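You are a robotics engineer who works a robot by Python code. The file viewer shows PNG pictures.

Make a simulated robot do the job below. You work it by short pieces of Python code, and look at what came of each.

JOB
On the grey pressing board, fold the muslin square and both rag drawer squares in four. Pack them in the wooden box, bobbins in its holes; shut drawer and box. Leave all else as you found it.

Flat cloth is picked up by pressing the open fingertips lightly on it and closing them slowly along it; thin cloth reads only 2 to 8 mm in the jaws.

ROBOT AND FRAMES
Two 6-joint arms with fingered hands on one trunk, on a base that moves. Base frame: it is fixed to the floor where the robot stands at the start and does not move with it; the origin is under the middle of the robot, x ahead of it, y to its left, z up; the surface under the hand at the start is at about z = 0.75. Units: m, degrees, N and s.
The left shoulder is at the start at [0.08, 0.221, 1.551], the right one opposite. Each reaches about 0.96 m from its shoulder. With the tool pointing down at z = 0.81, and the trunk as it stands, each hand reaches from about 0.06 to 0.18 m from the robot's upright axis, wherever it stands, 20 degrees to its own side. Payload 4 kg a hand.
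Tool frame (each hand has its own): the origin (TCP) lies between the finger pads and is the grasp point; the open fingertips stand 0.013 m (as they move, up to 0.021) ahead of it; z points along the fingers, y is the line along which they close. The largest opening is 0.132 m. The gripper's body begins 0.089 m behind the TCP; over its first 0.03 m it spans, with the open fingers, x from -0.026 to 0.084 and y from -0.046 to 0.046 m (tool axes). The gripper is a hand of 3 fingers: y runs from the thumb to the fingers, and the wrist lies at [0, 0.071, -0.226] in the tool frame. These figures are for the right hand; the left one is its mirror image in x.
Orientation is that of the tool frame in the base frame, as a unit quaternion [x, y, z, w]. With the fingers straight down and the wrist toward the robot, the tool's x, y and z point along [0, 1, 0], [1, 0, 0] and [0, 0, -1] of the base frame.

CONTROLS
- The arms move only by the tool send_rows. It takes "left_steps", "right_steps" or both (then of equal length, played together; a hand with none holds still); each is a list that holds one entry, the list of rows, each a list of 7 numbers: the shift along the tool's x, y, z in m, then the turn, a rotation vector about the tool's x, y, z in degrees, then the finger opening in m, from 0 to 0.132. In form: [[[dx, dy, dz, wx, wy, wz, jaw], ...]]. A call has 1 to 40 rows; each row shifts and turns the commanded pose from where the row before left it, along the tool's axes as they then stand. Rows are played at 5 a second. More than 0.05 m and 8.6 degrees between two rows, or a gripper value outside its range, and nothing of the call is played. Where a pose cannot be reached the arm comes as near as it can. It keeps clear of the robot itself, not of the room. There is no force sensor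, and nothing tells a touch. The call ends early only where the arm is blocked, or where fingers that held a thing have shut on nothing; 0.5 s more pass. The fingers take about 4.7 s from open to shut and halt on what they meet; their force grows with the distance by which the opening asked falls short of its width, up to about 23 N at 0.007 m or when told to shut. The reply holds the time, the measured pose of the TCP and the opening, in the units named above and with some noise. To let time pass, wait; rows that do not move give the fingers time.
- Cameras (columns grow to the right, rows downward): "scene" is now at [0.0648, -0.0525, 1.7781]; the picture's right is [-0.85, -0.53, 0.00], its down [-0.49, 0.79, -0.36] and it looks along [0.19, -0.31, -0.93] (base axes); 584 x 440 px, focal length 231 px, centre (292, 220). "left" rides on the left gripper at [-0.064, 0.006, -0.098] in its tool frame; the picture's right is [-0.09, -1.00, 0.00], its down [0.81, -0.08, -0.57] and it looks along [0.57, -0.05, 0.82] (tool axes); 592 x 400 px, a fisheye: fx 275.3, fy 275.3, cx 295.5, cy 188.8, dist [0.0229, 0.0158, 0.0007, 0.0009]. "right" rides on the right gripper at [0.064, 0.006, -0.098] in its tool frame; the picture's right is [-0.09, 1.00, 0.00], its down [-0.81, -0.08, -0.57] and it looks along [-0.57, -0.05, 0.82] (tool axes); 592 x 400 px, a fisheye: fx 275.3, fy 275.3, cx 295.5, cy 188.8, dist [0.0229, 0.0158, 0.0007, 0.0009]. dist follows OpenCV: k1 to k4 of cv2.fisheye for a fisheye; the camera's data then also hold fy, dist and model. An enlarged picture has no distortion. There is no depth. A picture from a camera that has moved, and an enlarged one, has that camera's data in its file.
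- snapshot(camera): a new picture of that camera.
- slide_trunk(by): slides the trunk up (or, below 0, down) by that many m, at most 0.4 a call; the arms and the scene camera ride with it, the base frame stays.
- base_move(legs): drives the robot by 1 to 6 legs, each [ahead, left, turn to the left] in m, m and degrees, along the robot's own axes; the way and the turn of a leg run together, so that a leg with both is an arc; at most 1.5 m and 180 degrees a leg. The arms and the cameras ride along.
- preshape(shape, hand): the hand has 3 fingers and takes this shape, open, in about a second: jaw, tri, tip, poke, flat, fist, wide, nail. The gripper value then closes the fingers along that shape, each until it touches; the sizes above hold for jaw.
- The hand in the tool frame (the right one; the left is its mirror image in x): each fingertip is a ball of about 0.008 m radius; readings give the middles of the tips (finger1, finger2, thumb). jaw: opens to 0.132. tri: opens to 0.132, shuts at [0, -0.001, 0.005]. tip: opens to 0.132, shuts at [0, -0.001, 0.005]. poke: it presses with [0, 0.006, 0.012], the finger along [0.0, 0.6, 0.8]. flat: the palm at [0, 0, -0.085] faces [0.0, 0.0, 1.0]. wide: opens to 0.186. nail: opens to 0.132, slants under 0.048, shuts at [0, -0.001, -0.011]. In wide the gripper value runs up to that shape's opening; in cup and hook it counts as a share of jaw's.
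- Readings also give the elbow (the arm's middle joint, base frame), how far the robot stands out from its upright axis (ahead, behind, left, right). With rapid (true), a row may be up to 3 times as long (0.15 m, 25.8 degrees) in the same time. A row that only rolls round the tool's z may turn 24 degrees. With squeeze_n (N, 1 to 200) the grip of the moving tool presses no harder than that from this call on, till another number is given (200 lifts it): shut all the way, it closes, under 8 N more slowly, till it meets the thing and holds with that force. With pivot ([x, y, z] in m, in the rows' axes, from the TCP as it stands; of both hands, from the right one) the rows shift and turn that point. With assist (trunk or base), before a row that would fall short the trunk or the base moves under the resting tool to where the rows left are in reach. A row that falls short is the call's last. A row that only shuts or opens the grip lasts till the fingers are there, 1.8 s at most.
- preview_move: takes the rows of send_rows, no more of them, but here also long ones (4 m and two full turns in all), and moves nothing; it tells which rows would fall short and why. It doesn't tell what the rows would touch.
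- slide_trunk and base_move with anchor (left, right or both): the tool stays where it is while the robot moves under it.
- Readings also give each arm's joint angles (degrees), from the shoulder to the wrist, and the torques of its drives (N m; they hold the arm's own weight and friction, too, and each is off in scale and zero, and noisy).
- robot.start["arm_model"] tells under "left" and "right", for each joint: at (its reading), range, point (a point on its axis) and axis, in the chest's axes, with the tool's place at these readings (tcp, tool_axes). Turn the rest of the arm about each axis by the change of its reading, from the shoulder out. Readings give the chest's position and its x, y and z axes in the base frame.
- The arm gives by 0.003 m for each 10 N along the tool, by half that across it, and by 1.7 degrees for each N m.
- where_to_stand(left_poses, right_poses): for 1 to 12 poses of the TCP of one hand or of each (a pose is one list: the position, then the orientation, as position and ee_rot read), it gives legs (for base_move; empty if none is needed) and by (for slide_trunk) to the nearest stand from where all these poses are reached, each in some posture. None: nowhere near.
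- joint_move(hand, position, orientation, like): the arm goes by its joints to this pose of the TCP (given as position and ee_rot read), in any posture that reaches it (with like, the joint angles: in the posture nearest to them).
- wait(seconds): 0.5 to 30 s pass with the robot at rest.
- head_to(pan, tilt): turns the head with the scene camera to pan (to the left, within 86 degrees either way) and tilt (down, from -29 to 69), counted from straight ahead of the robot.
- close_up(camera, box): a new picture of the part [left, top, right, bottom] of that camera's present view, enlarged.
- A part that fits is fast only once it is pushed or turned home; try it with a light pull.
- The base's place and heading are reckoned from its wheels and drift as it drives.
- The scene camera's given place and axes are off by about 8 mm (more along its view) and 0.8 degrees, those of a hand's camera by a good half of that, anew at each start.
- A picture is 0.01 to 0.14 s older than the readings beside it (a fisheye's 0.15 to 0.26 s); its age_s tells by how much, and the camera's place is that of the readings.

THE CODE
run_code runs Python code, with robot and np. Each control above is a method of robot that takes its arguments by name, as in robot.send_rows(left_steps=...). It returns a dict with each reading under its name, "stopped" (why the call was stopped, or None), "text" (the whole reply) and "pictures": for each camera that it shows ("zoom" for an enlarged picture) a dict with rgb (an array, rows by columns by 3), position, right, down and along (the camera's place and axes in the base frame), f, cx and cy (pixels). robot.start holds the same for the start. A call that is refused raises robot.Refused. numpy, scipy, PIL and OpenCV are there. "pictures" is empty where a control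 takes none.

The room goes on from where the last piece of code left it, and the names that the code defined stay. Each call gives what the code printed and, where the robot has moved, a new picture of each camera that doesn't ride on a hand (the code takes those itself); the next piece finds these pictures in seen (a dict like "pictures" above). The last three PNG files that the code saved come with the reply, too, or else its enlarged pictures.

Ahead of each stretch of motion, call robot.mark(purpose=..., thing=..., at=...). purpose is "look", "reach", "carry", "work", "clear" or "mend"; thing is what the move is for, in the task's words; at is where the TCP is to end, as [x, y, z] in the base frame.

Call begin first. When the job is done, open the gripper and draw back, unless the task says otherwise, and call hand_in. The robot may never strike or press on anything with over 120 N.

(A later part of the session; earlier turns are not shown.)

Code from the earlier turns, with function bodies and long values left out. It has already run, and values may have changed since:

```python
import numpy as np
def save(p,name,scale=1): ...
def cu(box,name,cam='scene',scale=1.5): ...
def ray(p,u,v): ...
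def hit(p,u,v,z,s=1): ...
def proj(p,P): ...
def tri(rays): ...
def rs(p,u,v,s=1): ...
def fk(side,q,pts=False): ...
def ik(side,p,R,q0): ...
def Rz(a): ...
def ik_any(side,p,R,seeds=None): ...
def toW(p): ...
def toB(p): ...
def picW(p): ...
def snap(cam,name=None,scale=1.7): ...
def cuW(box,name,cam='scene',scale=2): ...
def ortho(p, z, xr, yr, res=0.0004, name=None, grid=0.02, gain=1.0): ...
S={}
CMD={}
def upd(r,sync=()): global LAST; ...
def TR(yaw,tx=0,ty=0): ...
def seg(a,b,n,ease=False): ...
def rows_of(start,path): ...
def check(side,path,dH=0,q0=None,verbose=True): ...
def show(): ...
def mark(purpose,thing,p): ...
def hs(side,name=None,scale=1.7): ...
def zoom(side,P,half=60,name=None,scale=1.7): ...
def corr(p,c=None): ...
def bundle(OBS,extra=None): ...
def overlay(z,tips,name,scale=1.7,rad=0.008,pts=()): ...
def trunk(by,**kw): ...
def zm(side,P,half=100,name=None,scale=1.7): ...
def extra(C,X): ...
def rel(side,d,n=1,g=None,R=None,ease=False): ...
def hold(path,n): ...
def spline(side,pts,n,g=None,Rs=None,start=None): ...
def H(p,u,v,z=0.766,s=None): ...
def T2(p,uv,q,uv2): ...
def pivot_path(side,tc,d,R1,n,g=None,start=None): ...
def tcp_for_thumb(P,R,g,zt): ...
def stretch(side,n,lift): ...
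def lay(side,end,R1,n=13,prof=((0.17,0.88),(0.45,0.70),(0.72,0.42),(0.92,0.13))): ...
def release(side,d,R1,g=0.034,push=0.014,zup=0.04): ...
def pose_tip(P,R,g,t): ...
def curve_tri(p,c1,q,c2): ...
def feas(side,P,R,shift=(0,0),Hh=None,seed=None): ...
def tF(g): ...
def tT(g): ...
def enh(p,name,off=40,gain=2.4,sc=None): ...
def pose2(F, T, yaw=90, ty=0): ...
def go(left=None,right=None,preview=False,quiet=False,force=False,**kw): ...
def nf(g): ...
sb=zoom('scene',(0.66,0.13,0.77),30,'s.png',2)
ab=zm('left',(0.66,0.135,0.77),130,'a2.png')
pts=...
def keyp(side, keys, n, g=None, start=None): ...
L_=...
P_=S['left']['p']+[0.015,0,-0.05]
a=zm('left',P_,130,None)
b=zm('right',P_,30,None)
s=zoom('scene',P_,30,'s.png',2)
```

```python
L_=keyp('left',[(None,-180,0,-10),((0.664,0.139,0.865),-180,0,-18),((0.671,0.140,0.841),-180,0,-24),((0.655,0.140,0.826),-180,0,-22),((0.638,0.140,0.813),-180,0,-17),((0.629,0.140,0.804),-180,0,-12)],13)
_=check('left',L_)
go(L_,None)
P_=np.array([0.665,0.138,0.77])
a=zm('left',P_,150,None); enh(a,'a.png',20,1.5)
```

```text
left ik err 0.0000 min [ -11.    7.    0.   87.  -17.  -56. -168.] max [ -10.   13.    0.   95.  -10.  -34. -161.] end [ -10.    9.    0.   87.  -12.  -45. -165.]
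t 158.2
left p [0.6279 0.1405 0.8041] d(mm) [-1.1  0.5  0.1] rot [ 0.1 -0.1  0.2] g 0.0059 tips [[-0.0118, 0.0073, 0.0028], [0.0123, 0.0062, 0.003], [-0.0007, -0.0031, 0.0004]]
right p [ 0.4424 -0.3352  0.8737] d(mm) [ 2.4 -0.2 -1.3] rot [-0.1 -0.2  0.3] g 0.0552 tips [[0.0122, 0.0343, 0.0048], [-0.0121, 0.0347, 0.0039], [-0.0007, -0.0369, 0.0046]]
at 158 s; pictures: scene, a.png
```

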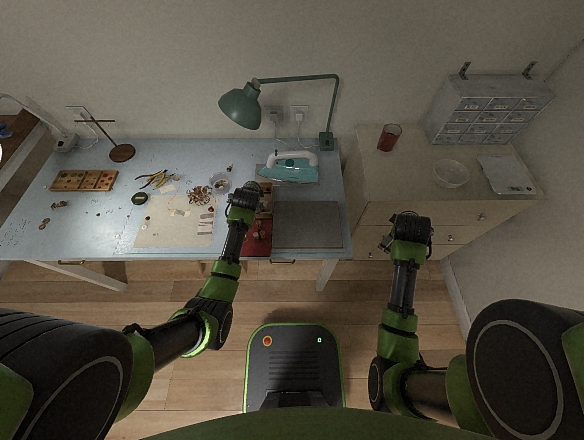

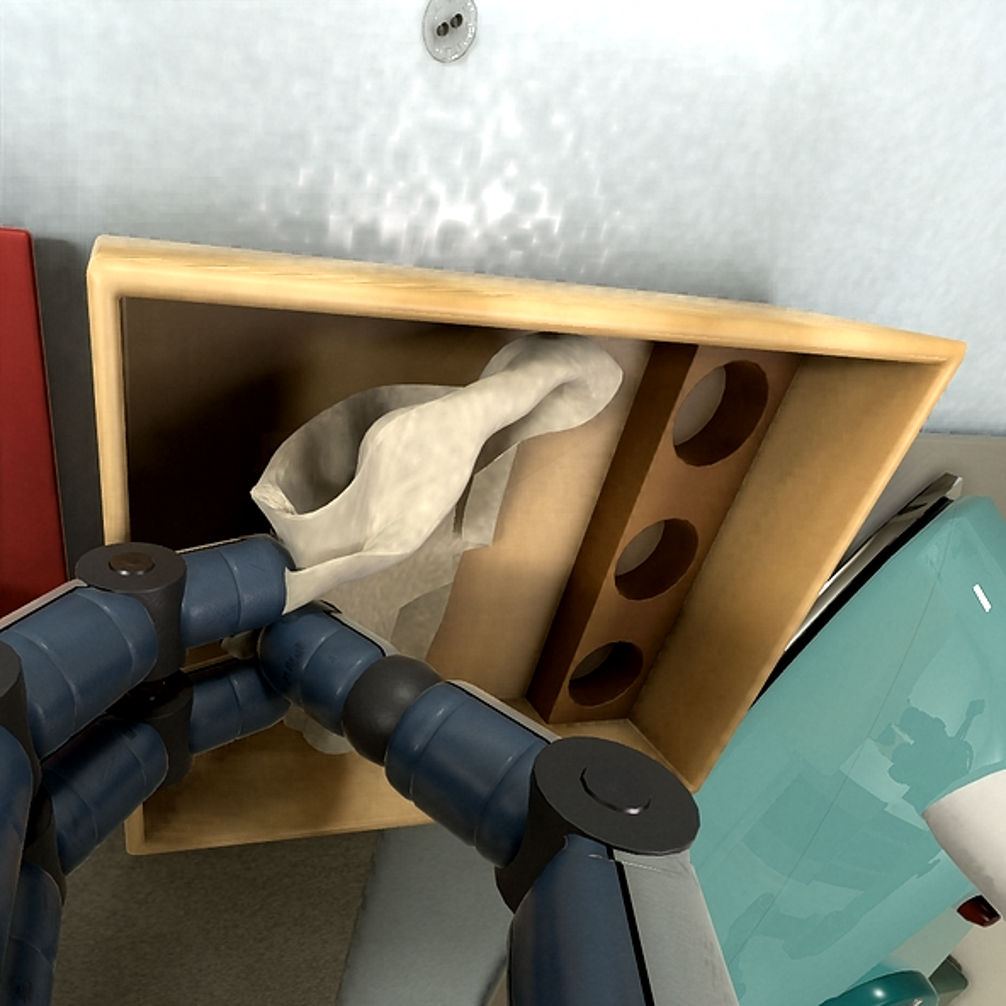

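```python
for n,uv,z in[('LLedge',(425,660),0.757),('edge mid',(465,550),0.758),('UR',(492,546),0.762),('edge L',(517,450),0.76),('horn',(621,370),0.775),('horn',(621,370),0.785),('near corner',(252,492),0.795),('side',(400,386),0.76)]:
    print(n,H(a,*uv,z))
```

```text
LLedge [0.6794 0.1036 0.757 ]
edge mid [0.6825 0.1379 0.758 ]
UR [0.6872 0.1409 0.762 ]
edge L [0.688  0.1639 0.76  ]
horn [0.6966 0.1848 0.775 ]
horn [0.6891 0.1866 0.785 ]
near corner [0.6212 0.1665 0.795 ]
side [0.6571 0.1764 0.76  ]
at 158 s; pictures: none, as the robot has not moved
```

```python
L_=keyp('left',[(None,-180,0,-12),((0.636,0.1385,0.796),-180,0,-8),((0.649,0.137,0.791),-180,0,-4)],5)
go(L_,None)
a=zm('left',P_,150,None); enh(a,'a.png',20,1.5)
```

```text
t 160.3
left p [0.6486 0.138  0.7909] d(mm) [-0.4  1.  -0.1] rot [-0.1  0.   0.2] g 0.0059 tips [[-0.0118, 0.0073, 0.0028], [0.0123, 0.0062, 0.003], [-0.0007, -0.0031, 0.0004]]
right p [ 0.4424 -0.3352  0.8736] d(mm) [ 2.4 -0.2 -1.4] rot [-0.1 -0.2  0.3] g 0.0552 tips [[0.0122, 0.0343, 0.0048], [-0.0121, 0.0347, 0.0039], [-0.0007, -0.0369, 0.0046]]
at 160 s; pictures: scene, a.png
```

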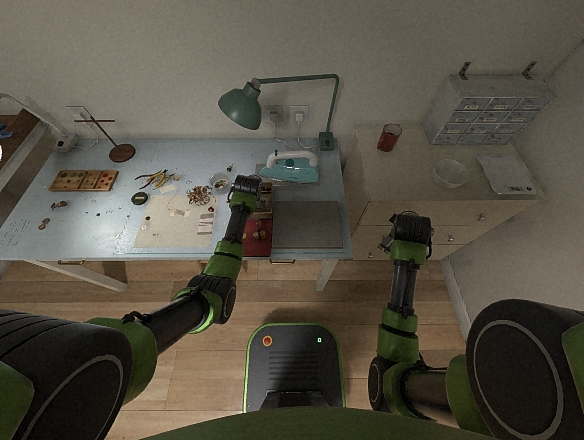

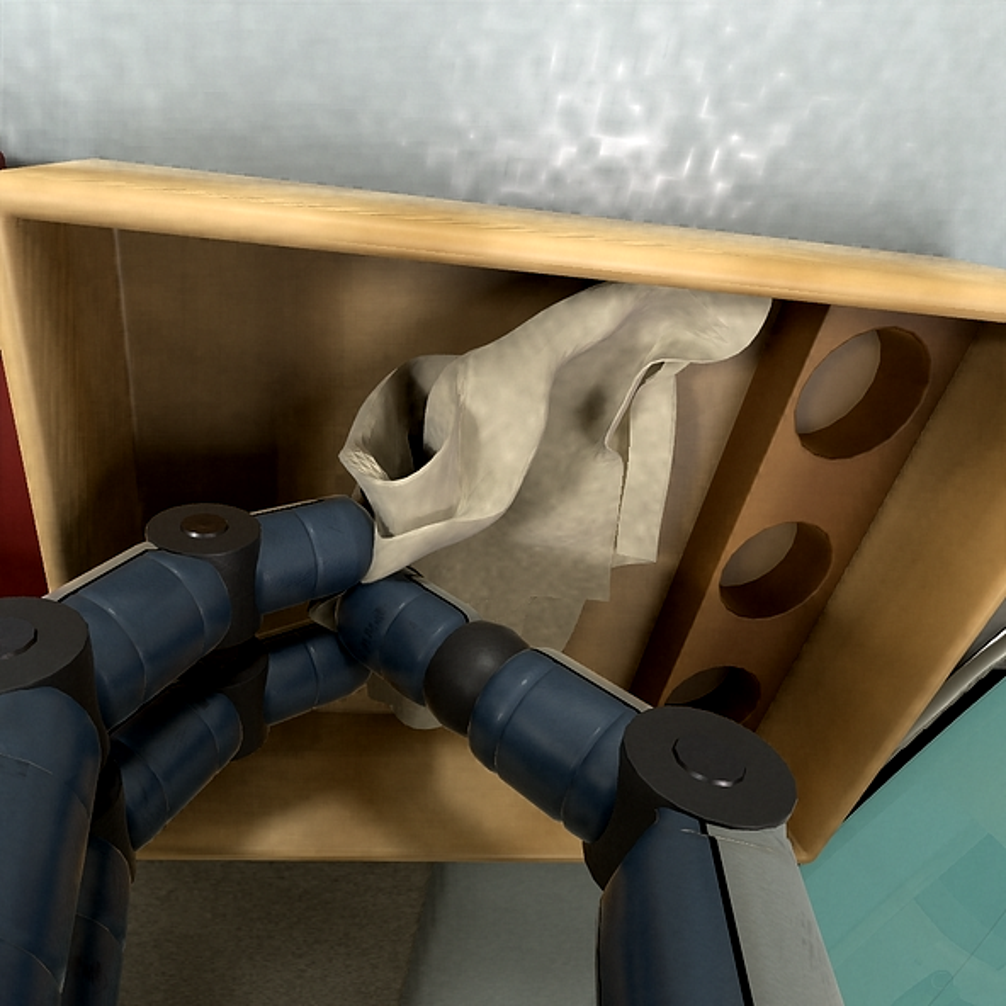

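```python
k=[((0.649,0.137,0.792),-3,0.013),((0.647,0.137,0.796),0,0.018),((0.643,0.137,0.802),2,0.024),((0.639,0.137,0.810),2,0.030),((0.640,0.137,0.820),0,0.036),((0.645,0.137,0.830),0,0.040)]
L_=[(np.array(p),TR(-180,0,ty),g) for p,ty,g in k]
mark('clear','muslin square',L_[-1][0])
go(L_,None)
a=zm('left',P_,130,None); enh(a,'a.png',20,1.5)
s=zoom('scene',(0.66,0.135,0.77),26,'s.png',2)
```

```text
t 162.0
left p [0.645  0.1376 0.8295] d(mm) [-0.   0.6 -0.5] rot [-0.   0.2  0.2] g 0.0378 tips [[-0.0116, 0.0268, 0.0058], [0.0117, 0.0274, 0.005], [0.0004, -0.0289, 0.0055]]
right p [ 0.4425 -0.3352  0.8735] d(mm) [ 2.5 -0.2 -1.5] rot [-0.1 -0.2  0.3] g 0.0552 tips [[0.0122, 0.0343, 0.0048], [-0.0121, 0.0347, 0.0039], [-0.0007, -0.0369, 0.0046]]
at 162 s; pictures: scene, a.png, s.png
```

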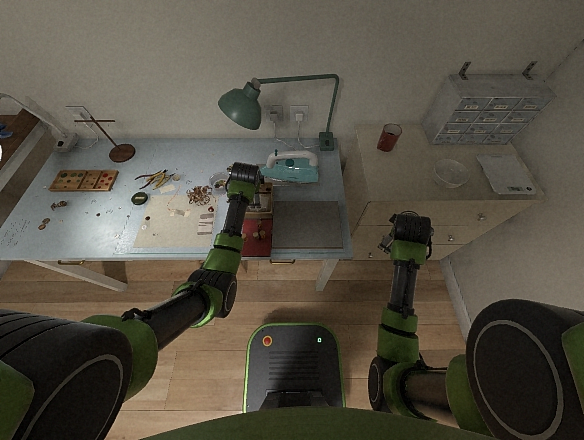

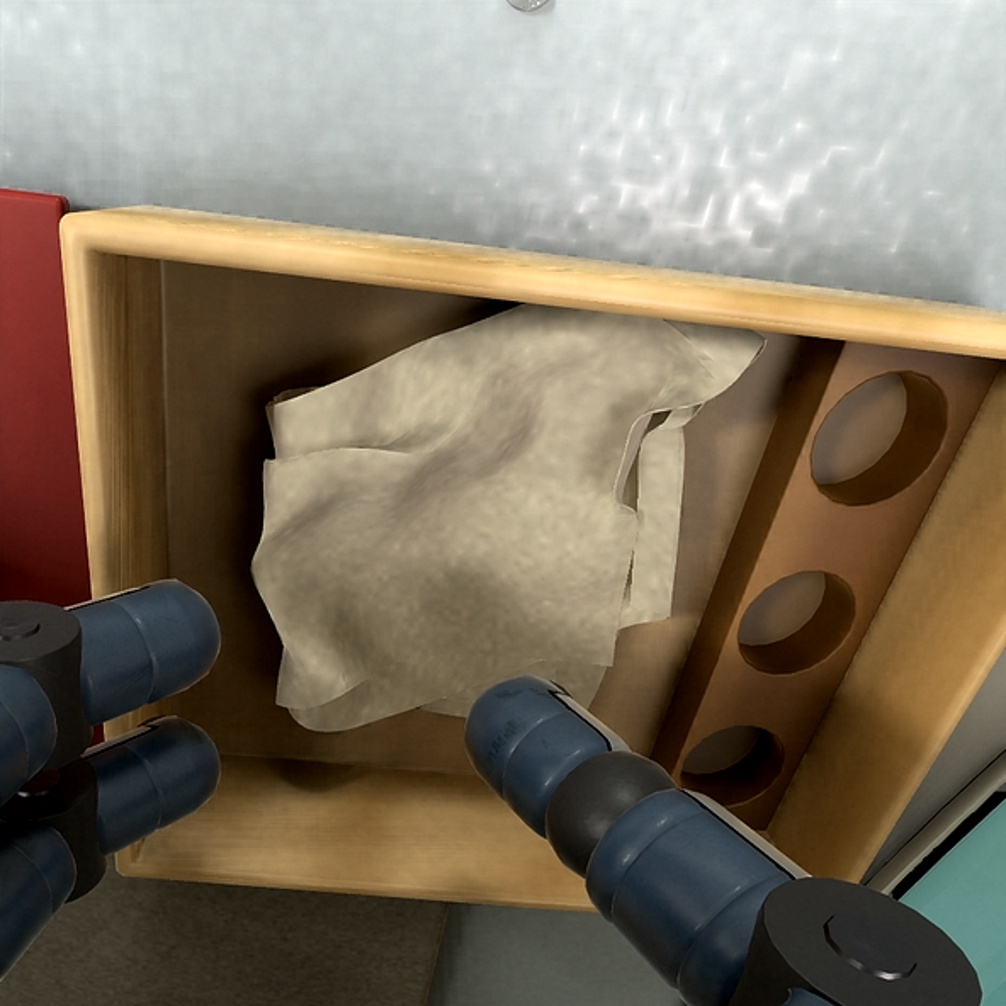

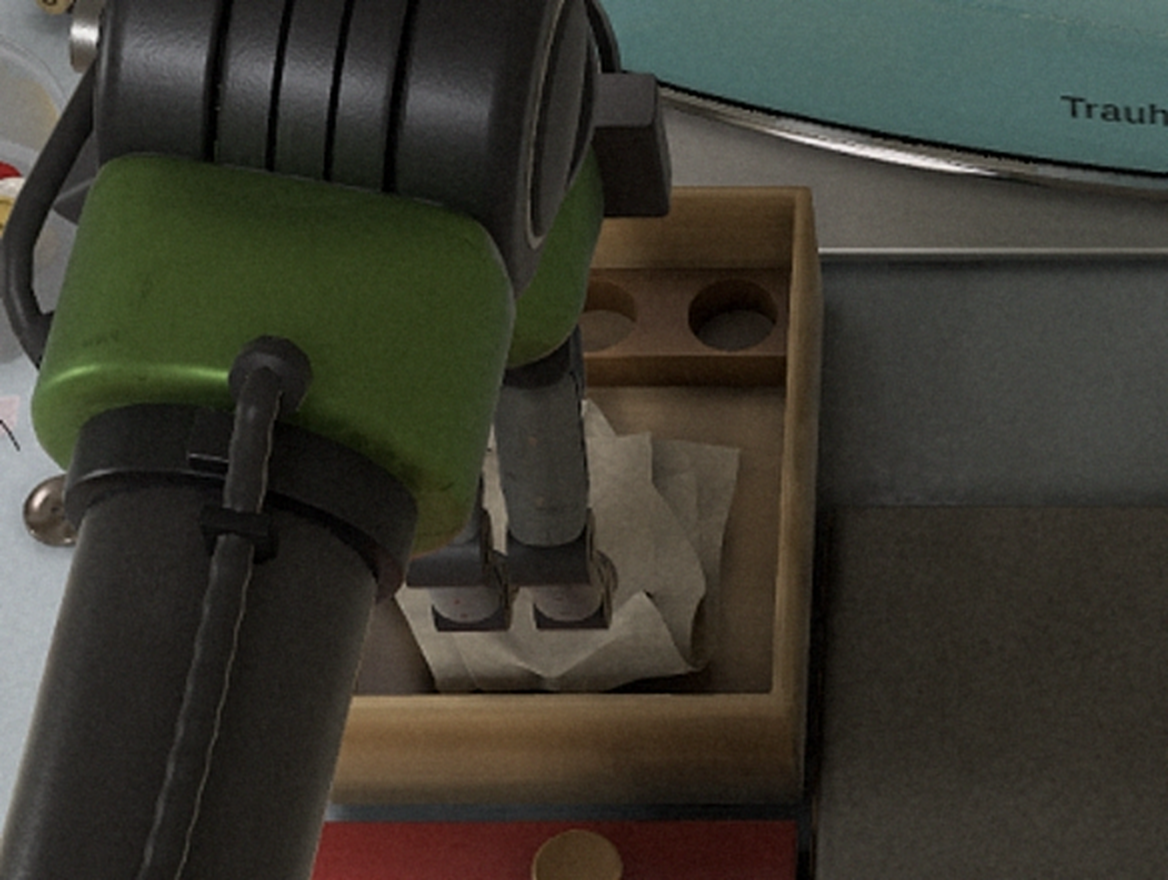

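```python
a2=zm('left',(0.695,0.125,0.76),60,None); enh(a2,'a.png',40,1.8)
s2=zoom('scene',(0.68,0.125,0.76),12,None); enh(s2,'s.png',30,2.0)
o=ortho(corr(a),0.761,(0.59,0.76),(0.07,0.21),0.00018,'o.png',0.01,1.2)
```

```text
at 162 s; pictures: a.png, s.png, o.png
```

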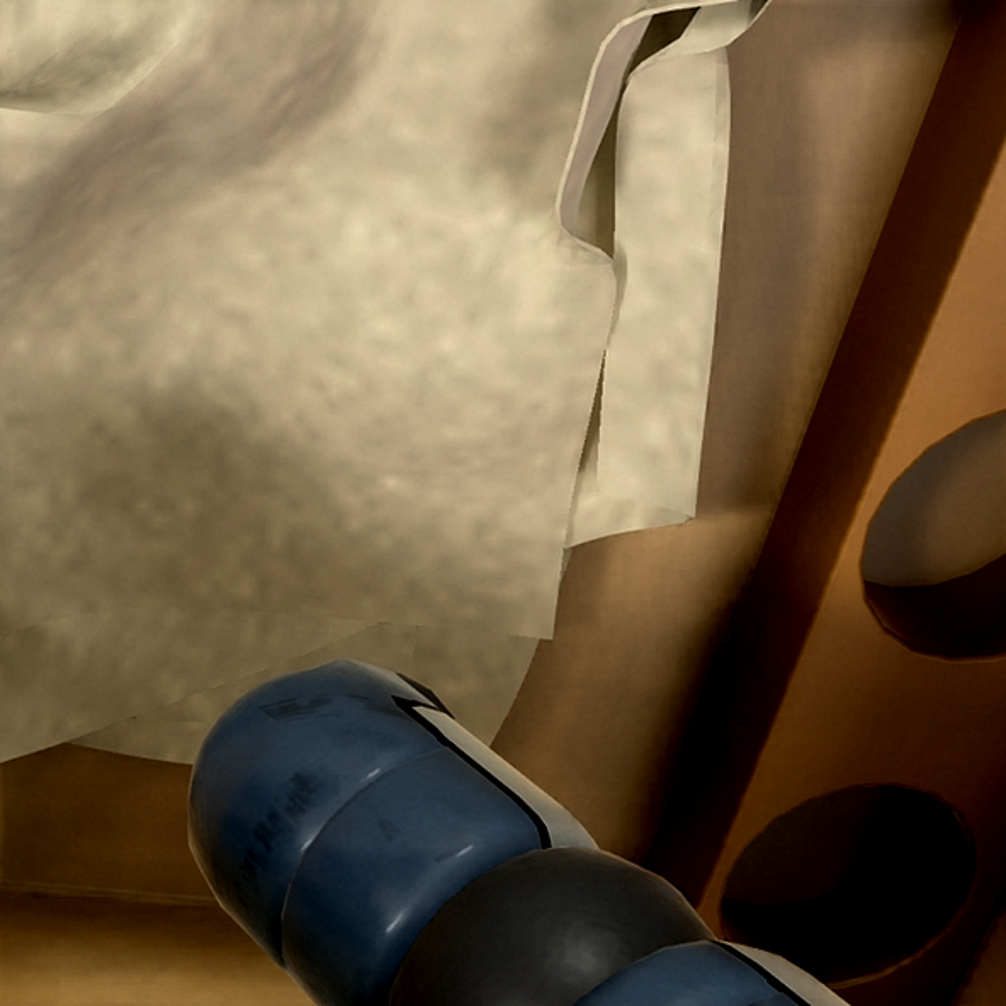

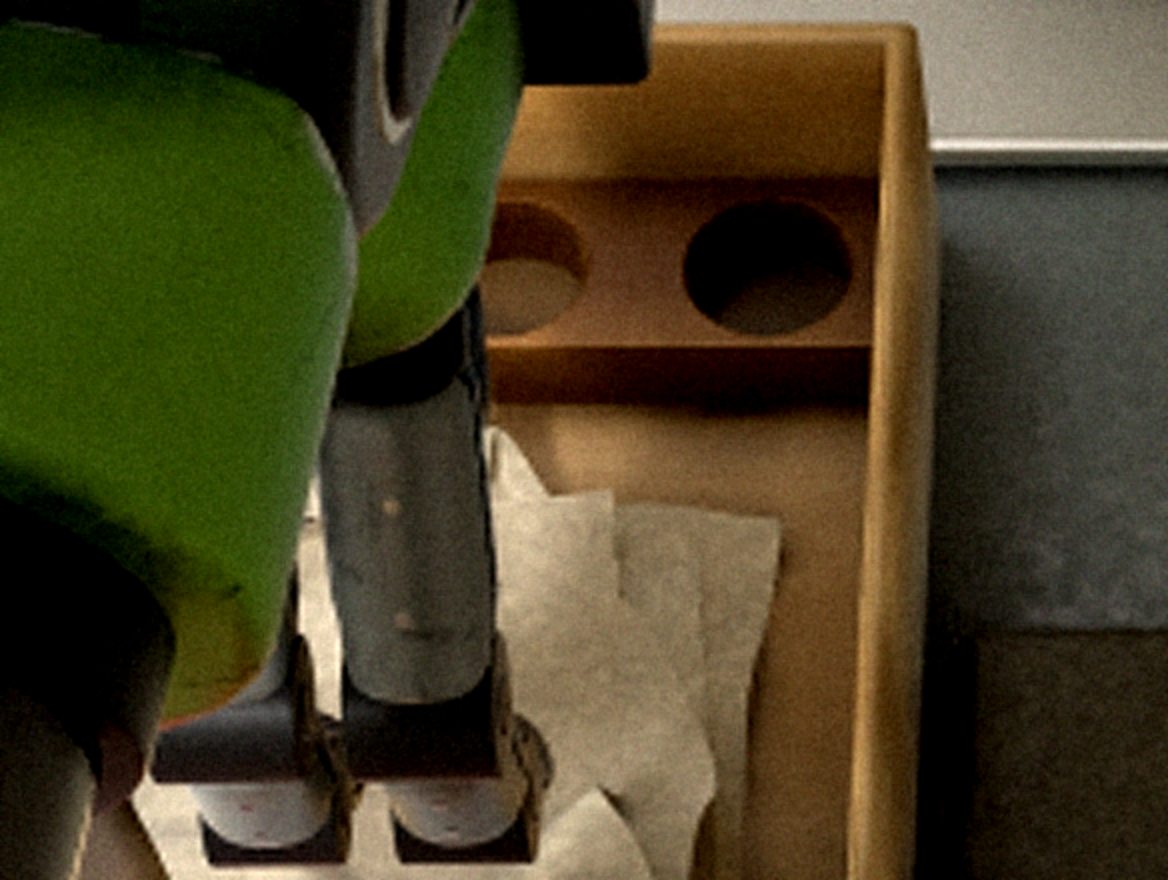

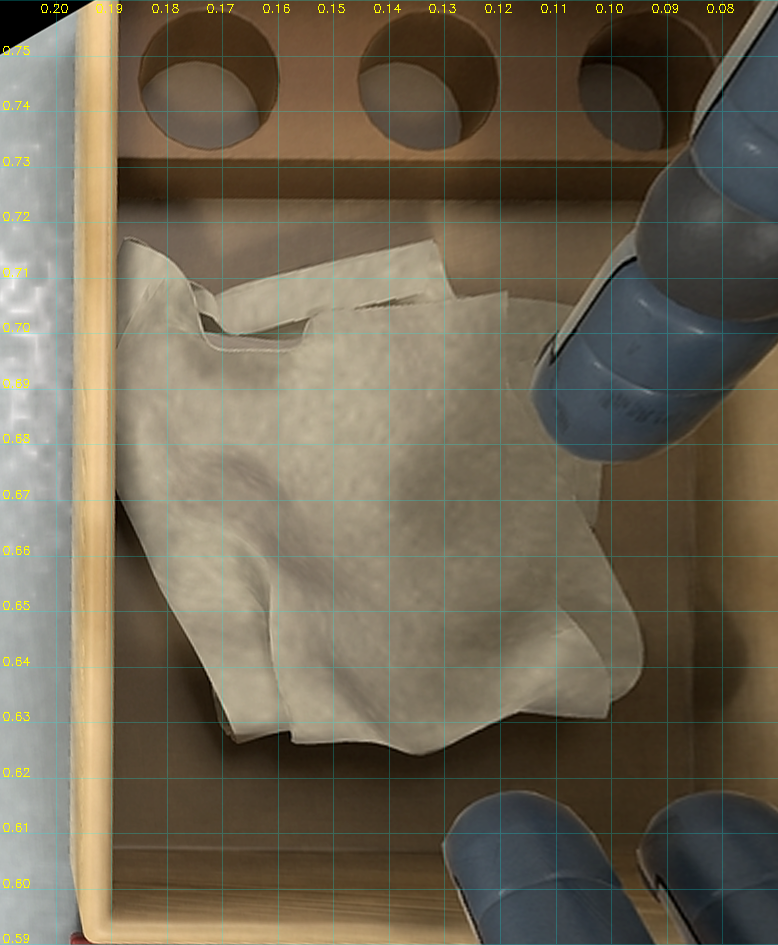

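```python
print(corr(a)['position'])
print('scene before',H(sb,757,223,0.796),H(sb,725,657,0.796),H(sb,690,332,0.769)); print('scene now',H(s,811,188,0.796),H(s,771,692,0.796),H(s,733,315,0.769))
for n,uv,z in[('in NL',(86,250),0.796),('out NL',(61,222),0.796),('out NR',(117,872),0.796),('hole L',(880,438),0.769),('hole M',(795,622),0.769),('hole R',(732,767),0.769),('blk top',(843,343),0.769),('blk foot',(805,338),0.754),('blk foot R',(655,757),0.754),('near foot',(163,262),0.754),('right foot',(400,770),0.754),('UR',(670,618),0.757),('LR',(612,665),0.758),('strip',(660,520),0.757)]:
    print(n,H(a,*uv,z))
print(T2(a,(795,622),ab,(497,477)),T2(a,(880,438),ab,(560,405)))
```

```text
[0.6409 0.2045 0.9284]
scene before [0.7517 0.0794 0.796 ] [0.6014 0.0837 0.796 ] [0.732  0.1009 0.769 ]
scene now [0.752  0.0788 0.796 ] [0.6015 0.0839 0.796 ] [0.7321 0.1004 0.769 ]
in NL [0.6043 0.193  0.796 ]
out NL [0.6012 0.1959 0.796 ]
out NR [0.6001 0.0764 0.796 ]
hole L [0.7408 0.1746 0.769 ]
hole M [0.7401 0.137  0.769 ]
hole R [0.7404 0.099  0.769 ]
blk top [0.7271 0.1893 0.769 ]
blk foot [0.7276 0.188  0.754 ]
blk foot R [0.7288 0.0902 0.754 ]
near foot [0.6064 0.1888 0.754 ]
right foot [0.6637 0.0796 0.754 ]
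UR [0.719  0.1301 0.757 ]
LR [0.7088 0.1175 0.758 ]
strip [0.7098 0.1519 0.757 ]
(array([0.745 , 0.1338, 0.7612]), 0.1) (array([0.7451, 0.172 , 0.7612]), 1.3)
at 162 s; pictures: none, as the robot has not moved
```

```python
C0=np.array([0.63,0.135])
def sw(ang,z,g):
    T=np.r_[C0+0.0772*np.array([np.cos(np.radians(ang)),np.sin(np.radians(ang))]),z]
    return pose_tip(T,TR(-180+ang,0,0),g,tT(g))
p0=sw(11,0.797,0.012); p1=sw(11,0.7668,0.012)
L_=seg(CMD['left'],p0,5,False)+seg(p0,p1,4,True)+[sw(11,0.7665,0.015)]+[sw(a_,0.7665,0.015) for a_ in(8.5,5,1.5,-1.5,-3)]+[sw(-3,0.7665,0.018),sw(-3,0.778,0.018),sw(-3,0.797,0.021)]
c=L_[-1]; L_+=seg(c,(np.array([0.655,0.135,0.835]),TR(-180,0,0),0.04),4)
for p in L_[3:12:2]: print(np.round(p[0],4))
_=check('left',L_)
mark('work','muslin square',sw(-3,0.7665,0.015)[0])
go(L_,None)
a=zm('left',P_,130,None); enh(a,'a.png',20,1.5)
s=zoom('scene',(0.66,0.135,0.77),20,'s.png',2)
```

```text
[0.6818 0.1449 0.8068]
[0.6911 0.1469 0.795 ]
[0.6911 0.1469 0.7768]
[0.6896 0.1466 0.7705]
[0.6905 0.1403 0.7705]
left ik err 0.0013 min [  -9.   20.    0.   57.  -17.  -60. -172.] max [  -9.   28.    0.   80.   -5.  -45. -153.] end [  -9.   20.    0.   80.   -7.  -60. -169.]
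left ik err 0.0013 min [  -9.   20.    0.   57.  -17.  -60. -172.] max [  -9.   28.    0.   80.   -5.  -45. -153.] end [  -9.   20.    0.   80.   -7.  -60. -169.]
Traceback (most recent call last):
  File "code112", line 11, in <module>
    go(L_,None)
    ~~^^^^^^^^^
  File "code90", line 7, in go
    if e>0.0012: check(s,p); raise RuntimeError('path not reachable: %s %.4f'%(s,e))
                             ^^^^^^^^^^^^^^^^^^^^^^^^^^^^^^^^^^^^^^^^^^^^^^^^^^^^^^^
RuntimeError: path not reachable: left 0.0013
at 162 s; pictures: none, as the robot has not moved
```

```python
def sw(ang,z,g):
    T=np.r_[C0+0.0772*np.array([np.cos(np.radians(ang)),np.sin(np.radians(ang))]),z]
    return pose_tip(T,TR(-176+ang,0,0),g,tT(g))
p0=sw(11,0.797,0.012); p1=sw(11,0.7668,0.012)
L_=seg(CMD['left'],p0,5,False)+seg(p0,p1,4,True)+[sw(11,0.7665,0.015)]+[sw(a_,0.7665,0.015) for a_ in(8.5,5,1.5,-1.5,-3)]+[sw(-3,0.7665,0.018),sw(-3,0.778,0.018),sw(-3,0.797,0.021)]
c=L_[-1]; L_+=seg(c,(np.array([0.655,0.135,0.835]),TR(-178,0,0),0.04),4)
mark('work','muslin square',sw(-3,0.7665,0.015)[0])
go(L_,None)
a=zm('left',P_,130,None); enh(a,'a.png',20,1.5)
s=zoom('scene',(0.66,0.135,0.77),20,'s.png',2)
```

```text
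t 166.8
left p [0.6542 0.1356 0.8344] d(mm) [-0.8  0.6 -0.6] rot [ 0.2 -0.1 -0.1] g 0.0395 tips [[-0.0126, 0.0286, 0.0056], [0.0123, 0.0283, 0.0046], [0.0003, -0.0284, 0.0042]]
right p [ 0.4422 -0.3351  0.8738] d(mm) [ 2.2 -0.1 -1.2] rot [-0.1 -0.2  0.3] g 0.0552 tips [[0.0122, 0.0343, 0.0048], [-0.0121, 0.0347, 0.0039], [-0.0007, -0.0369, 0.0046]]
at 167 s; pictures: scene, a.png, s.png
```

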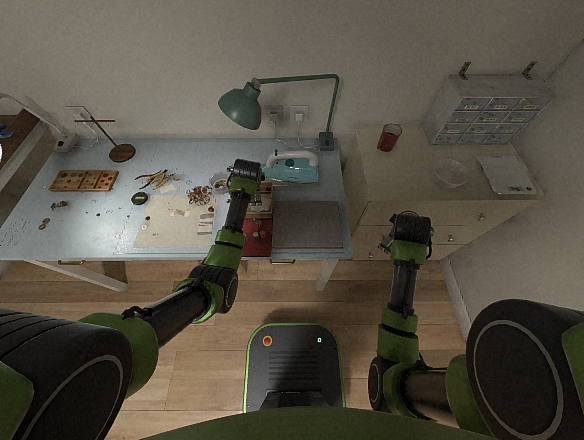

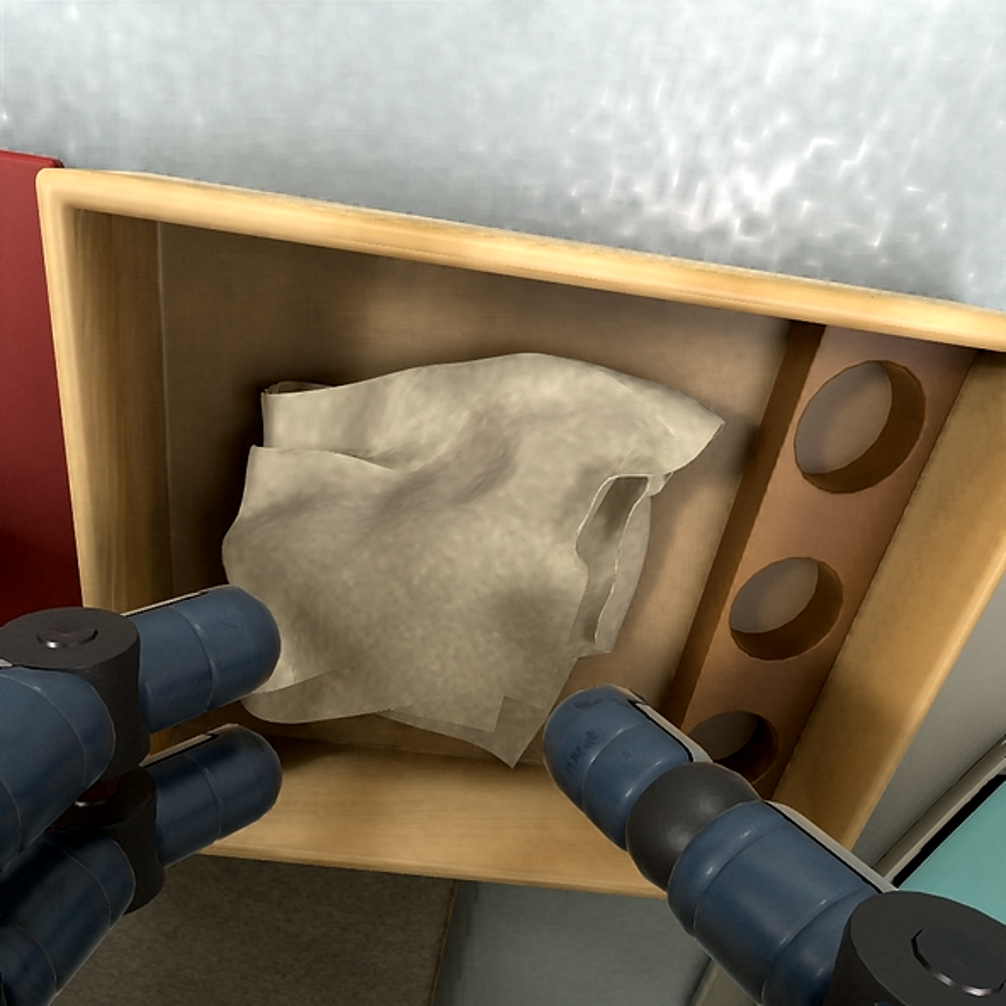

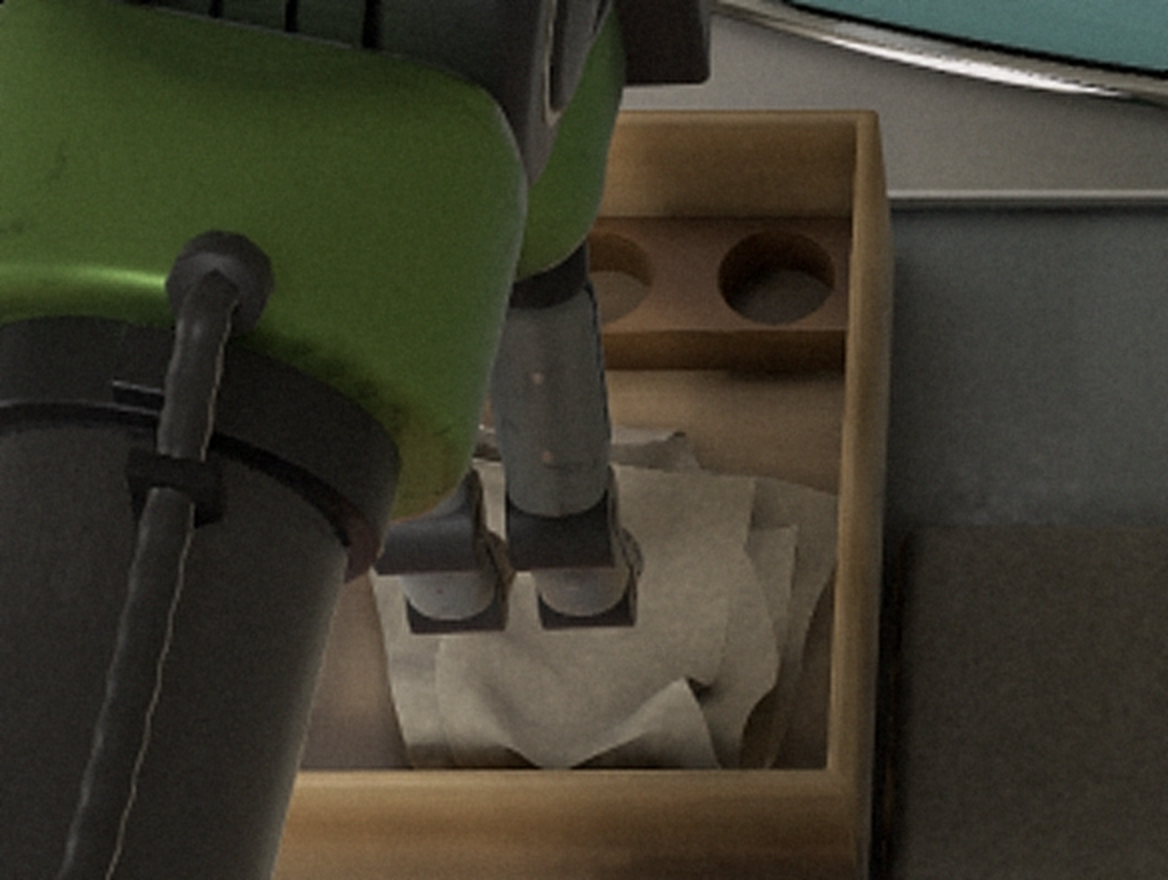

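```python
for n,uv in[('LL',(513,767)),('UL',(496,733)),('LR',(552,702)),('UR',(610,652)),('SR',(724,422))]: print(n,H(a,*uv,0.758))
o=ortho(corr(a),0.759,(0.59,0.76),(0.07,0.21),0.00018,'o.png',0.01,1.2)
sd=zoom('scene',(0.42,0.045,0.68),45,'s.png',2)
bd=zm('right',(0.43,0.045,0.68),60,None); enh(bd,'b.png',0,1.5)
```

```text
LL [0.6853 0.0829 0.758 ]
UL [0.6791 0.0926 0.758 ]
LR [0.6912 0.1031 0.758 ]
UR [0.7018 0.1181 0.758 ]
SR [0.7117 0.1708 0.758 ]
at 167 s; pictures: o.png, s.png, b.png
```

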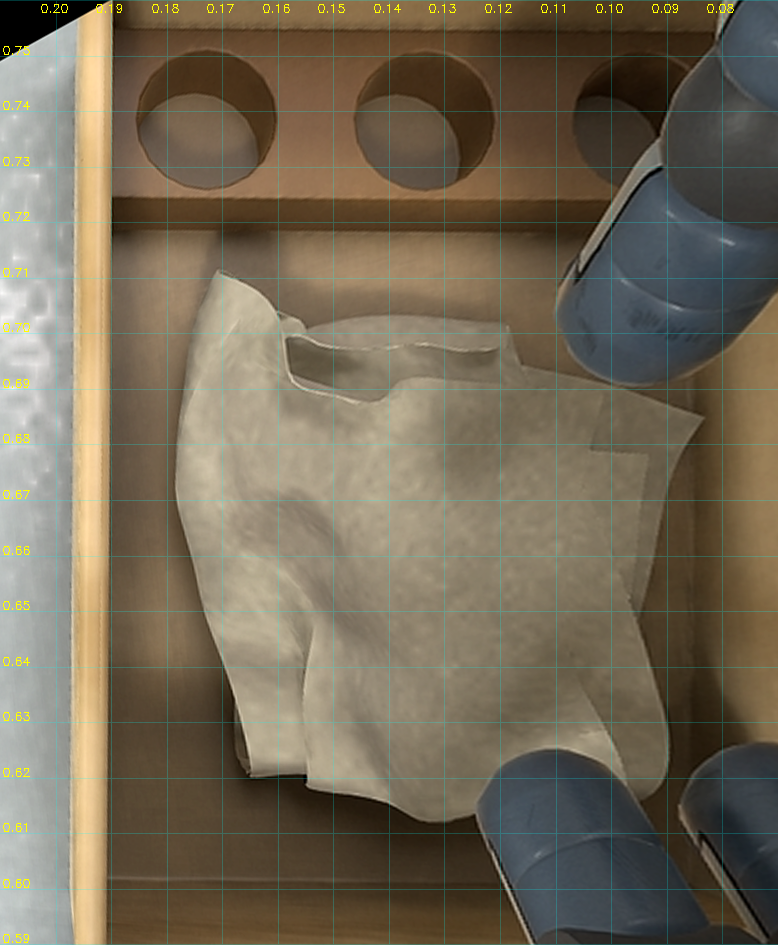

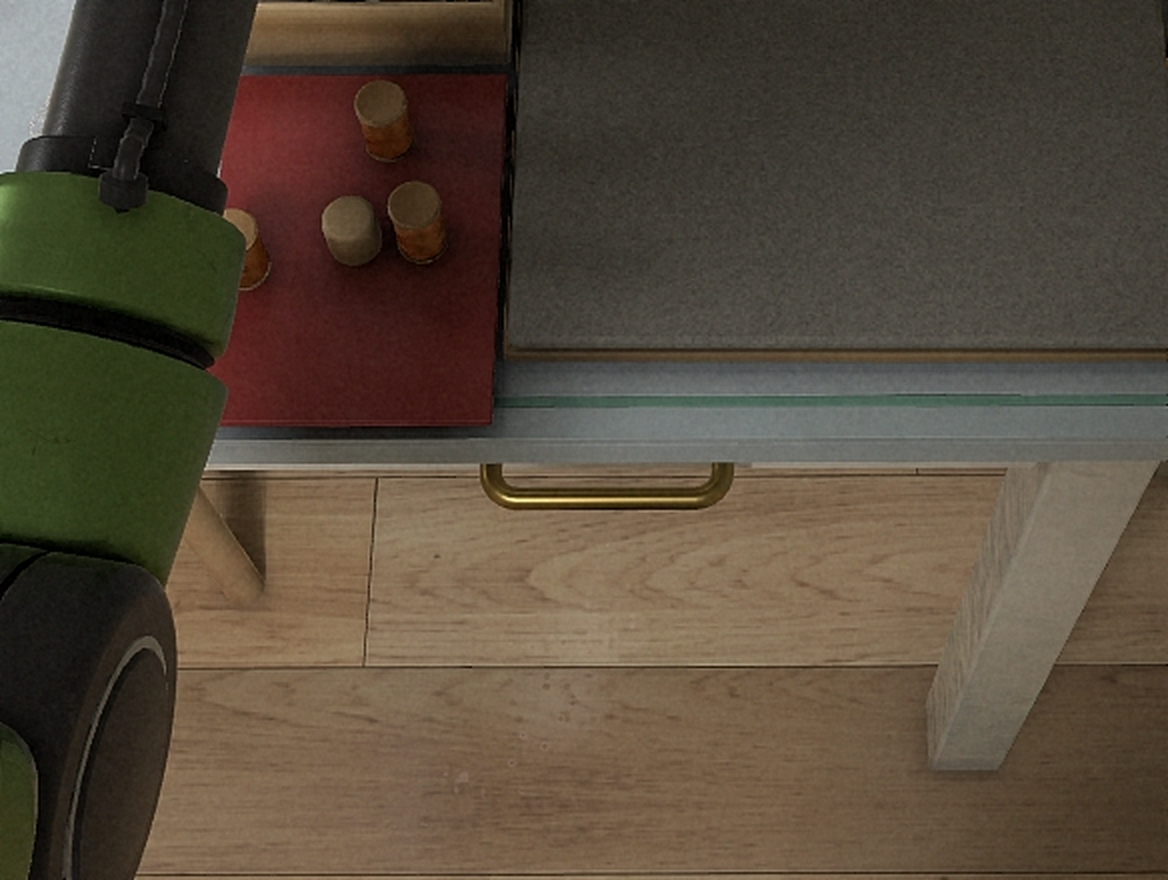

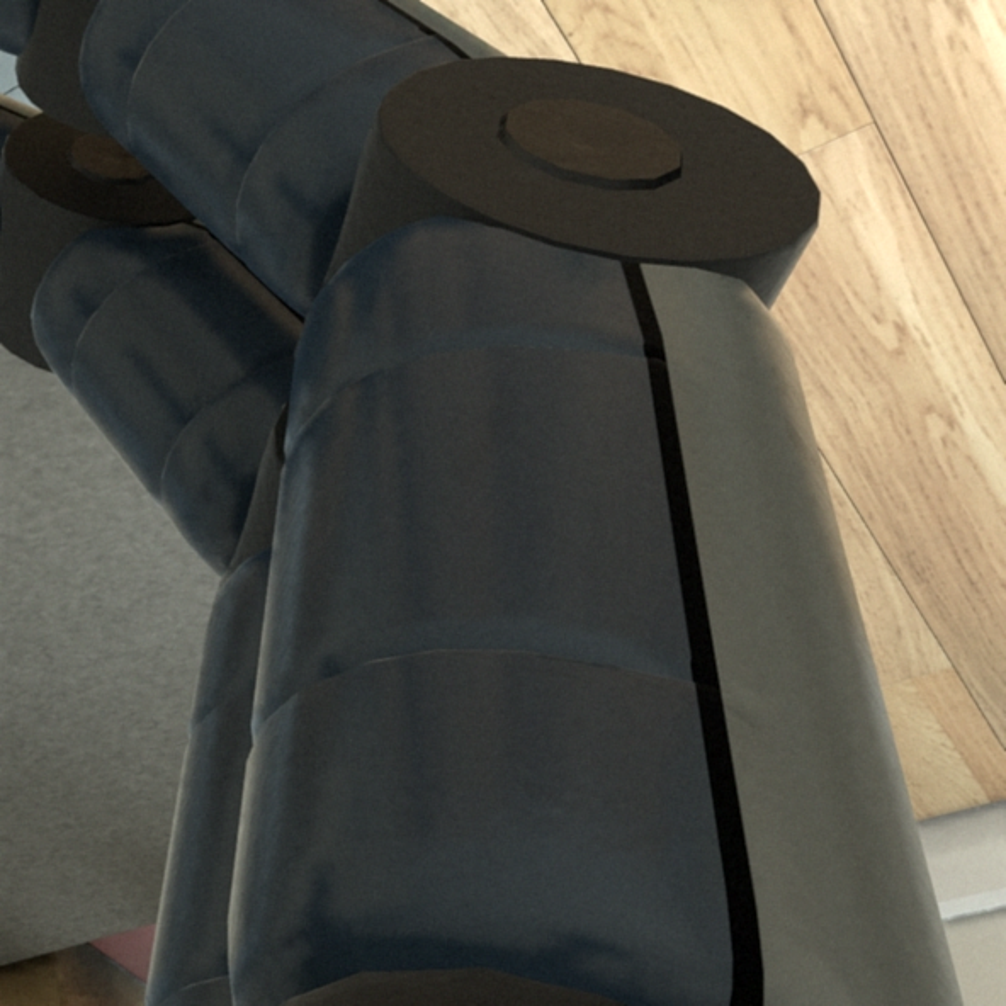

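```python
print('box now',H(s,877,112,0.796),H(s,826,770,0.796),H(s,776,277,0.769))
for z in(0.66,0.675,0.69): print(z,H(sd,490,497,z),H(sd,725,497,z),H(sd,606,488,z),H(sd,606,509,z))
print('table edge',H(sd,606,437,0.75),H(sd,606,462,0.725), 'scene cam',corr(sd)['position'])
for side,yaw in(('left',-178),('left',-160),('right',172),('right',160)):
    for ty in(-45,-60,-75):
        out=[]
        for x in(0.42,0.35,0.28,0.22):
            q,e=feas(side,(x,0.045,0.675),TR(yaw,0,ty)); out.append('%s%s'%(q.round(0).astype(int).tolist(),'*%.3f'%e if e>0.001 else ''))
        print(side,yaw,ty,*out)
print(robot.start['arm_model']['left'])
```

```text
box now [0.7522 0.0792 0.796 ] [0.601 0.084 0.796] [0.7323 0.1008 0.769 ]
0.66 [0.4346 0.0904 0.66  ] [ 0.4335 -0.0107  0.66  ] [0.4381 0.0405 0.66  ] [0.4287 0.0404 0.66  ]
0.675 [0.4296 0.0889 0.675 ] [ 0.4285 -0.0105  0.675 ] [0.433  0.0399 0.675 ] [0.4238 0.0398 0.675 ]
0.69 [0.4246 0.0875 0.69  ] [ 0.4235 -0.0103  0.69  ] [0.4279 0.0393 0.69  ] [0.4188 0.0392 0.69  ]
table edge [0.4284 0.0369 0.75  ] [0.4269 0.0379 0.725 ] scene cam [0.1212 0.0013 1.593 ]
left -178 -45 [-54, -13, 0, 69, -107, -59, -52] [-72, -17, 0, 72, -96, -73, -54] [-94, -18, 0, 73, -83, -91, -53] [-107, -17, 0, 74, -73, -102, -53]*0.015
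left -178 -60 [-59, -6, 0, 48, -119, -78, -35] [-78, -9, 0, 52, -104, -90, -40] [-101, -10, 0, 52, -88, -106, -42] [-107, -7, 0, 53, -80, -111, -44]*0.034
left -178 -75 [-50, 12, 0, 2, 46, 102, -172]*0.065 [-80, 8, 0, 12, -107, -108, -19]*0.010 [-102, 10, 0, 9, -85, -115, -19]*0.011 [-107, 16, 0, 2, -76, -115, -17]*0.045
left -160 -45 [-56, -10, 0, 68, -96, -69, -43] [-73, -15, 0, 71, -87, -83, -43] [-93, -16, 0, 72, -76, -99, -40] [-107, -14, 0, 72, -66, -111, -37]*0.007
left -160 -60 [-61, -3, 0, 47, -107, -85, -24] [-79, -7, 0, 51, -94, -97, -27] [-99, -7, 0, 51, -80, -111, -26] [-107, -7, 0, 53, -71, -115, -28]*0.028
left -160 -75 [-61, 16, 0, 2, 68, 103, -172]*0.025 [-81, 10, 0, 12, -95, -110, -3]*0.011 [-101, 15, 0, 2, -73, -115, 3]*0.014 [-107, 17, 0, 2, -64, -115, 2]*0.041
right 172 -45 [-65, 1, 0, 56, -97, -71, -50] [-78, -3, 0, 60, -89, -82, -51] [-92, -4, 0, 61, -81, -93, -51] [-104, -2, 0, 59, -74, -103, -48]
right 172 -60 [-63, 19, 0, 2, 61, 92, -172]*0.075 [-82, 9, 0, 31, -98, -96, -33] [-97, 8, 0, 31, -87, -105, -33] [-107, 12, 0, 26, -77, -111, -31]*0.007
right 172 -75 [-64, 18, 0, 2, 61, 99, -172]*0.078 [-82, 17, 0, 2, 80, 106, -172]*0.078 [-99, 18, 0, 2, 98, 111, -172]*0.078 [-107, 19, 0, 2, 108, 114, -172]*0.084
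right 160 -45 [-66, 3, 0, 54, -91, -77, -43] [-78, -1, 0, 58, -84, -87, -43] [-92, -2, 0, 59, -76, -99, -41] [-103, 0, 0, 58, -69, -108, -38]
right 160 -60 [-68, 21, 0, 2, 75, 93, -172]*0.050 [-83, 11, 0, 28, -91, -100, -22] [-96, 11, 0, 28, -80, -108, -21] [-107, 16, 0, 21, -70, -114, -16]*0.002
right 160 -75 [-68, 21, 0, 2, 73, 100, -172]*0.054 [-83, 20, 0, 2, 88, 106, -172]*0.051 [-98, 17, 0, 12, -82, -113, -10]*0.032 [71, -32, 0, 17, -64, 112, -172]*0.036
{'at': [-40.42, 8.33, 0.0, 74.41, 26.96, -112.74, 44.17], 'range': [[-107.0, 107.0], [-66.0, 124.0], [0.0, 0.0], [2.0, 147.0], [-164.0, 164.0], [-115.0, 115.0], [-172.0, 172.0]], 'point': [[0.0772, 0.2225, 0.1037], [0.0774, 0.2224, 0.0], [0.0899, 0.2117, -0.1112], [0.1479, 0.1625, -0.3653], [0.227, 0.0951, -0.4166], [0.4027, -0.0545, -0.4456], [0.3578, -0.0547, -0.4993]], 'axis': [[-0.0017, 0.001, 1.0], [-0.6484, -0.7613, -0.0003], [0.0, 0.0, 0.0], [-0.6484, -0.7613, -0.0003], [-0.7554, 0.6433, 0.1245], [-0.535, -0.7153, 0.4495], [0.6408, 0.0031, 0.7677]], 'slides': [False, False, False, False, False, False, False], 'tcp': [0.3326, -0.0554, -0.6713], 'tool_axes': [[0.0002, 1.0, -0.0042], [1.0, -0.0002, 0.0026], [0.0026, -0.0042, -1.0]]}
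at 167 s; pictures: none, as the robot has not moved
```

```python
for Hh in(1.38,1.28,1.18):
  for side,yaw in(('left',-178),('left',0),('right',172),('right',0)):
    for ty in(-65,-80):
        out=[]
        for x in(0.42,0.33,0.24):
            q,e=feas(side,(x,0.04,0.675),TR(yaw,0,ty),Hh=Hh); out.append('%s%s'%(q.round(0).astype(int).tolist(),'*%.3f'%e if e>0.001 else ''))
        print(Hh,side,yaw,ty,*out)
```

```text
1.38 left -178 -65 [-50, 12, 0, 2, 46, 98, -172]*0.066 [-86, -5, 0, 41, -101, -100, -36] [-107, -2, 0, 40, -83, -113, -37]*0.019
1.38 left -178 -80 [-51, 12, 0, 2, 47, 104, -172]*0.071 [-86, 8, 0, 12, -102, -112, -20]*0.023 [-107, 14, 0, 2, -79, -115, -16]*0.040
1.38 left 0 -65 [-48, -14, 0, 81, -24, -51, 60] [-68, -21, 0, 85, -28, -58, 81] [-96, -23, 0, 87, -27, -69, 107]
1.38 left 0 -80 [-54, -13, 0, 69, -51, -43, 89] [-78, -18, 0, 72, -49, -57, 107] [-107, -17, 0, 72, -40, -73, 125]
1.38 right 172 -65 [-63, 18, 0, 2, 61, 95, -172]*0.072 [-87, 16, 0, 12, -95, -103, -22]*0.004 [-106, 17, 0, 12, -79, -112, -22]*0.006
1.38 right 172 -80 [-64, 18, 0, 2, 61, 101, -172]*0.082 [-87, 17, 0, 2, 85, 110, -172]*0.081 [-107, 18, 0, 2, 106, 115, -172]*0.083
1.38 right 0 -65 [-58, -4, 0, 71, -26, -56, 71] [-75, -10, 0, 76, -27, -63, 87] [-94, -11, 0, 78, -27, -71, 104]
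1.38 right 0 -80 [-64, -1, 0, 58, -50, -49, 96] [-82, -6, 0, 62, -47, -60, 108] [-101, -5, 0, 62, -42, -72, 120]
1.28 left -178 -65 [-60, -16, 0, 77, -118, -74, -51] [-86, -20, 0, 79, -104, -95, -57] [-107, -17, 0, 78, -93, -114, -62]*0.019
1.28 left -178 -80 [-21, -17, 0, 63, 3, 74, -172]*0.095 [-86, -12, 0, 59, -114, -108, -48] [-107, -16, 0, 68, -103, -115, -59]*0.037
1.28 left 0 -65 [-48, -20, 0, 103, -20, -67, 53] [-68, -27, 0, 108, -24, -72, 74] [-96, -29, 0, 109, -25, -83, 100]
1.28 left 0 -80 [-54, -21, 0, 95, -40, -55, 72] [-78, -26, 0, 98, -43, -69, 93] [-107, -26, 0, 98, -38, -86, 114]
1.28 right 172 -65 [-34, -16, 0, 71, 15, 54, -172]*0.126 [-39, -26, 0, 79, 16, 54, -172]*0.147 [-45, -34, 0, 85, 15, 53, -172]*0.177
1.28 right 172 -80 [-65, 20, 0, 2, 63, 114, -172]*0.077 [-83, 19, 0, 2, 80, 115, -172]*0.088 [-102, 20, 0, 2, 99, 115, -172]*0.109
1.28 right 0 -65 [-58, -10, 0, 95, -22, -72, 63] [-75, -15, 0, 99, -25, -78, 79] [-94, -17, 0, 100, -25, -86, 96]
1.28 right 0 -80 [-64, -10, 0, 86, -41, -63, 79] [-82, -14, 0, 89, -42, -74, 94] [-101, -14, 0, 89, -39, -86, 108]
1.18 left -178 -65 [-60, -24, 0, 101, -113, -67, -66] [-86, -28, 0, 103, -105, -91, -73] [-107, -25, 0, 102, -100, -112, -80]*0.019
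1.18 left -178 -80 [-18, -29, 0, 93, -3, 55, -172]*0.095 [-86, -23, 0, 89, -119, -100, -65] [-107, -22, 0, 90, -113, -115, -76]*0.024
1.18 left 0 -65 [-48, -22, 0, 121, -18, -82, 47] [-68, -30, 0, 126, -23, -87, 67] [-96, -32, 0, 127, -25, -97, 93]
1.18 left 0 -80 [-54, -25, 0, 114, -34, -68, 61] [-78, -31, 0, 118, -40, -80, 83] [-107, -30, 0, 118, -39, -99, 104]
1.18 right 172 -65 [-69, -11, 0, 91, -108, -78, -68] [-87, -14, 0, 94, -104, -95, -73] [-40, -45, 0, 110, 9, 39, -172]*0.178
1.18 right 172 -80 [-31, -21, 0, 86, 7, 57, -172]*0.130 [-35, -31, 0, 92, 6, 60, -172]*0.152 [-38, -40, 0, 95, 2, 64, -172]*0.180
1.18 right 0 -65 [-58, -11, 0, 112, -21, -88, 57] [-75, -16, 0, 117, -24, -93, 72] [-94, -18, 0, 118, -25, -101, 89]
1.18 right 0 -80 [-64, -13, 0, 106, -37, -76, 68] [-82, -18, 0, 109, -40, -86, 83] [-101, -17, 0, 109, -40, -99, 98]
at 167 s; pictures: none, as the robot has not moved
```

```python
L_=keyp('left',[(None,-178,0,0),((0.55,0.118,0.862),-174,0,-8),((0.43,0.08,0.835),-172,0,-25),((0.365,0.05,0.77),-174,0,-42),((0.362,0.042,0.725),-178,0,-52)],16,g=0.034)
c=L_[-1]
L2=keyp('left',[(None,-178,0,-52),((0.39,0.04,0.69),-180,0,-58),((0.427,0.04,0.675),-180,0,-60)],6,start=c)
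L3=keyp('left',[(None,-180,0,-60),((0.36,0.04,0.675),-180,0,-55),((0.25,0.04,0.675),-180,0,-35)],10,start=L2[-1])
e,Q=check('left',L_+L2+L3); print(Q.round(0)[::2])
r=go(L_+L2+L3,None,preview=True)
```

```text
left ik err 0.0000 min [ -96.  -26.    0.   47. -121.  -88. -165.] max [-11.  16.   0. 117. -10. -52. -36.] end [-96. -21.   0.  83. -74. -88. -61.]
[[ -11.   16.    0.   87.  -10.  -62. -165.]
 [ -14.    7.    0.  100.  -14.  -64. -160.]
 [ -18.   -2.    0.  110.  -20.  -62. -154.]
 [ -24.  -11.    0.  116.  -29.  -57. -142.]
 [ -34.  -19.    0.  117.  -45.  -52. -124.]
 [ -47.  -25.    0.  114.  -65.  -54. -100.]
 [ -61.  -26.    0.  105.  -82.  -63.  -79.]
 [ -70.  -23.    0.   89.  -94.  -73.  -63.]
 [ -71.  -17.    0.   73. -104.  -77.  -53.]
 [ -67.  -12.    0.   61. -111.  -78.  -45.]
 [ -61.   -7.    0.   52. -118.  -77.  -39.]
 [ -62.   -7.    0.   51. -117.  -78.  -39.]
 [ -71.  -11.    0.   58. -108.  -81.  -44.]
 [ -80.  -14.    0.   64.  -98.  -84.  -49.]
 [ -88.  -18.    0.   72.  -88.  -86.  -54.]
 [ -94.  -20.    0.   79.  -78.  -88.  -59.]]
every row is in reach
left fingertips at the last pose, as now bent (base frame): [[0.21, -0.308, 0.653], [0.206, -0.331, 0.654], [0.253, -0.327, 0.688]]
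at 167 s; pictures: scene
```

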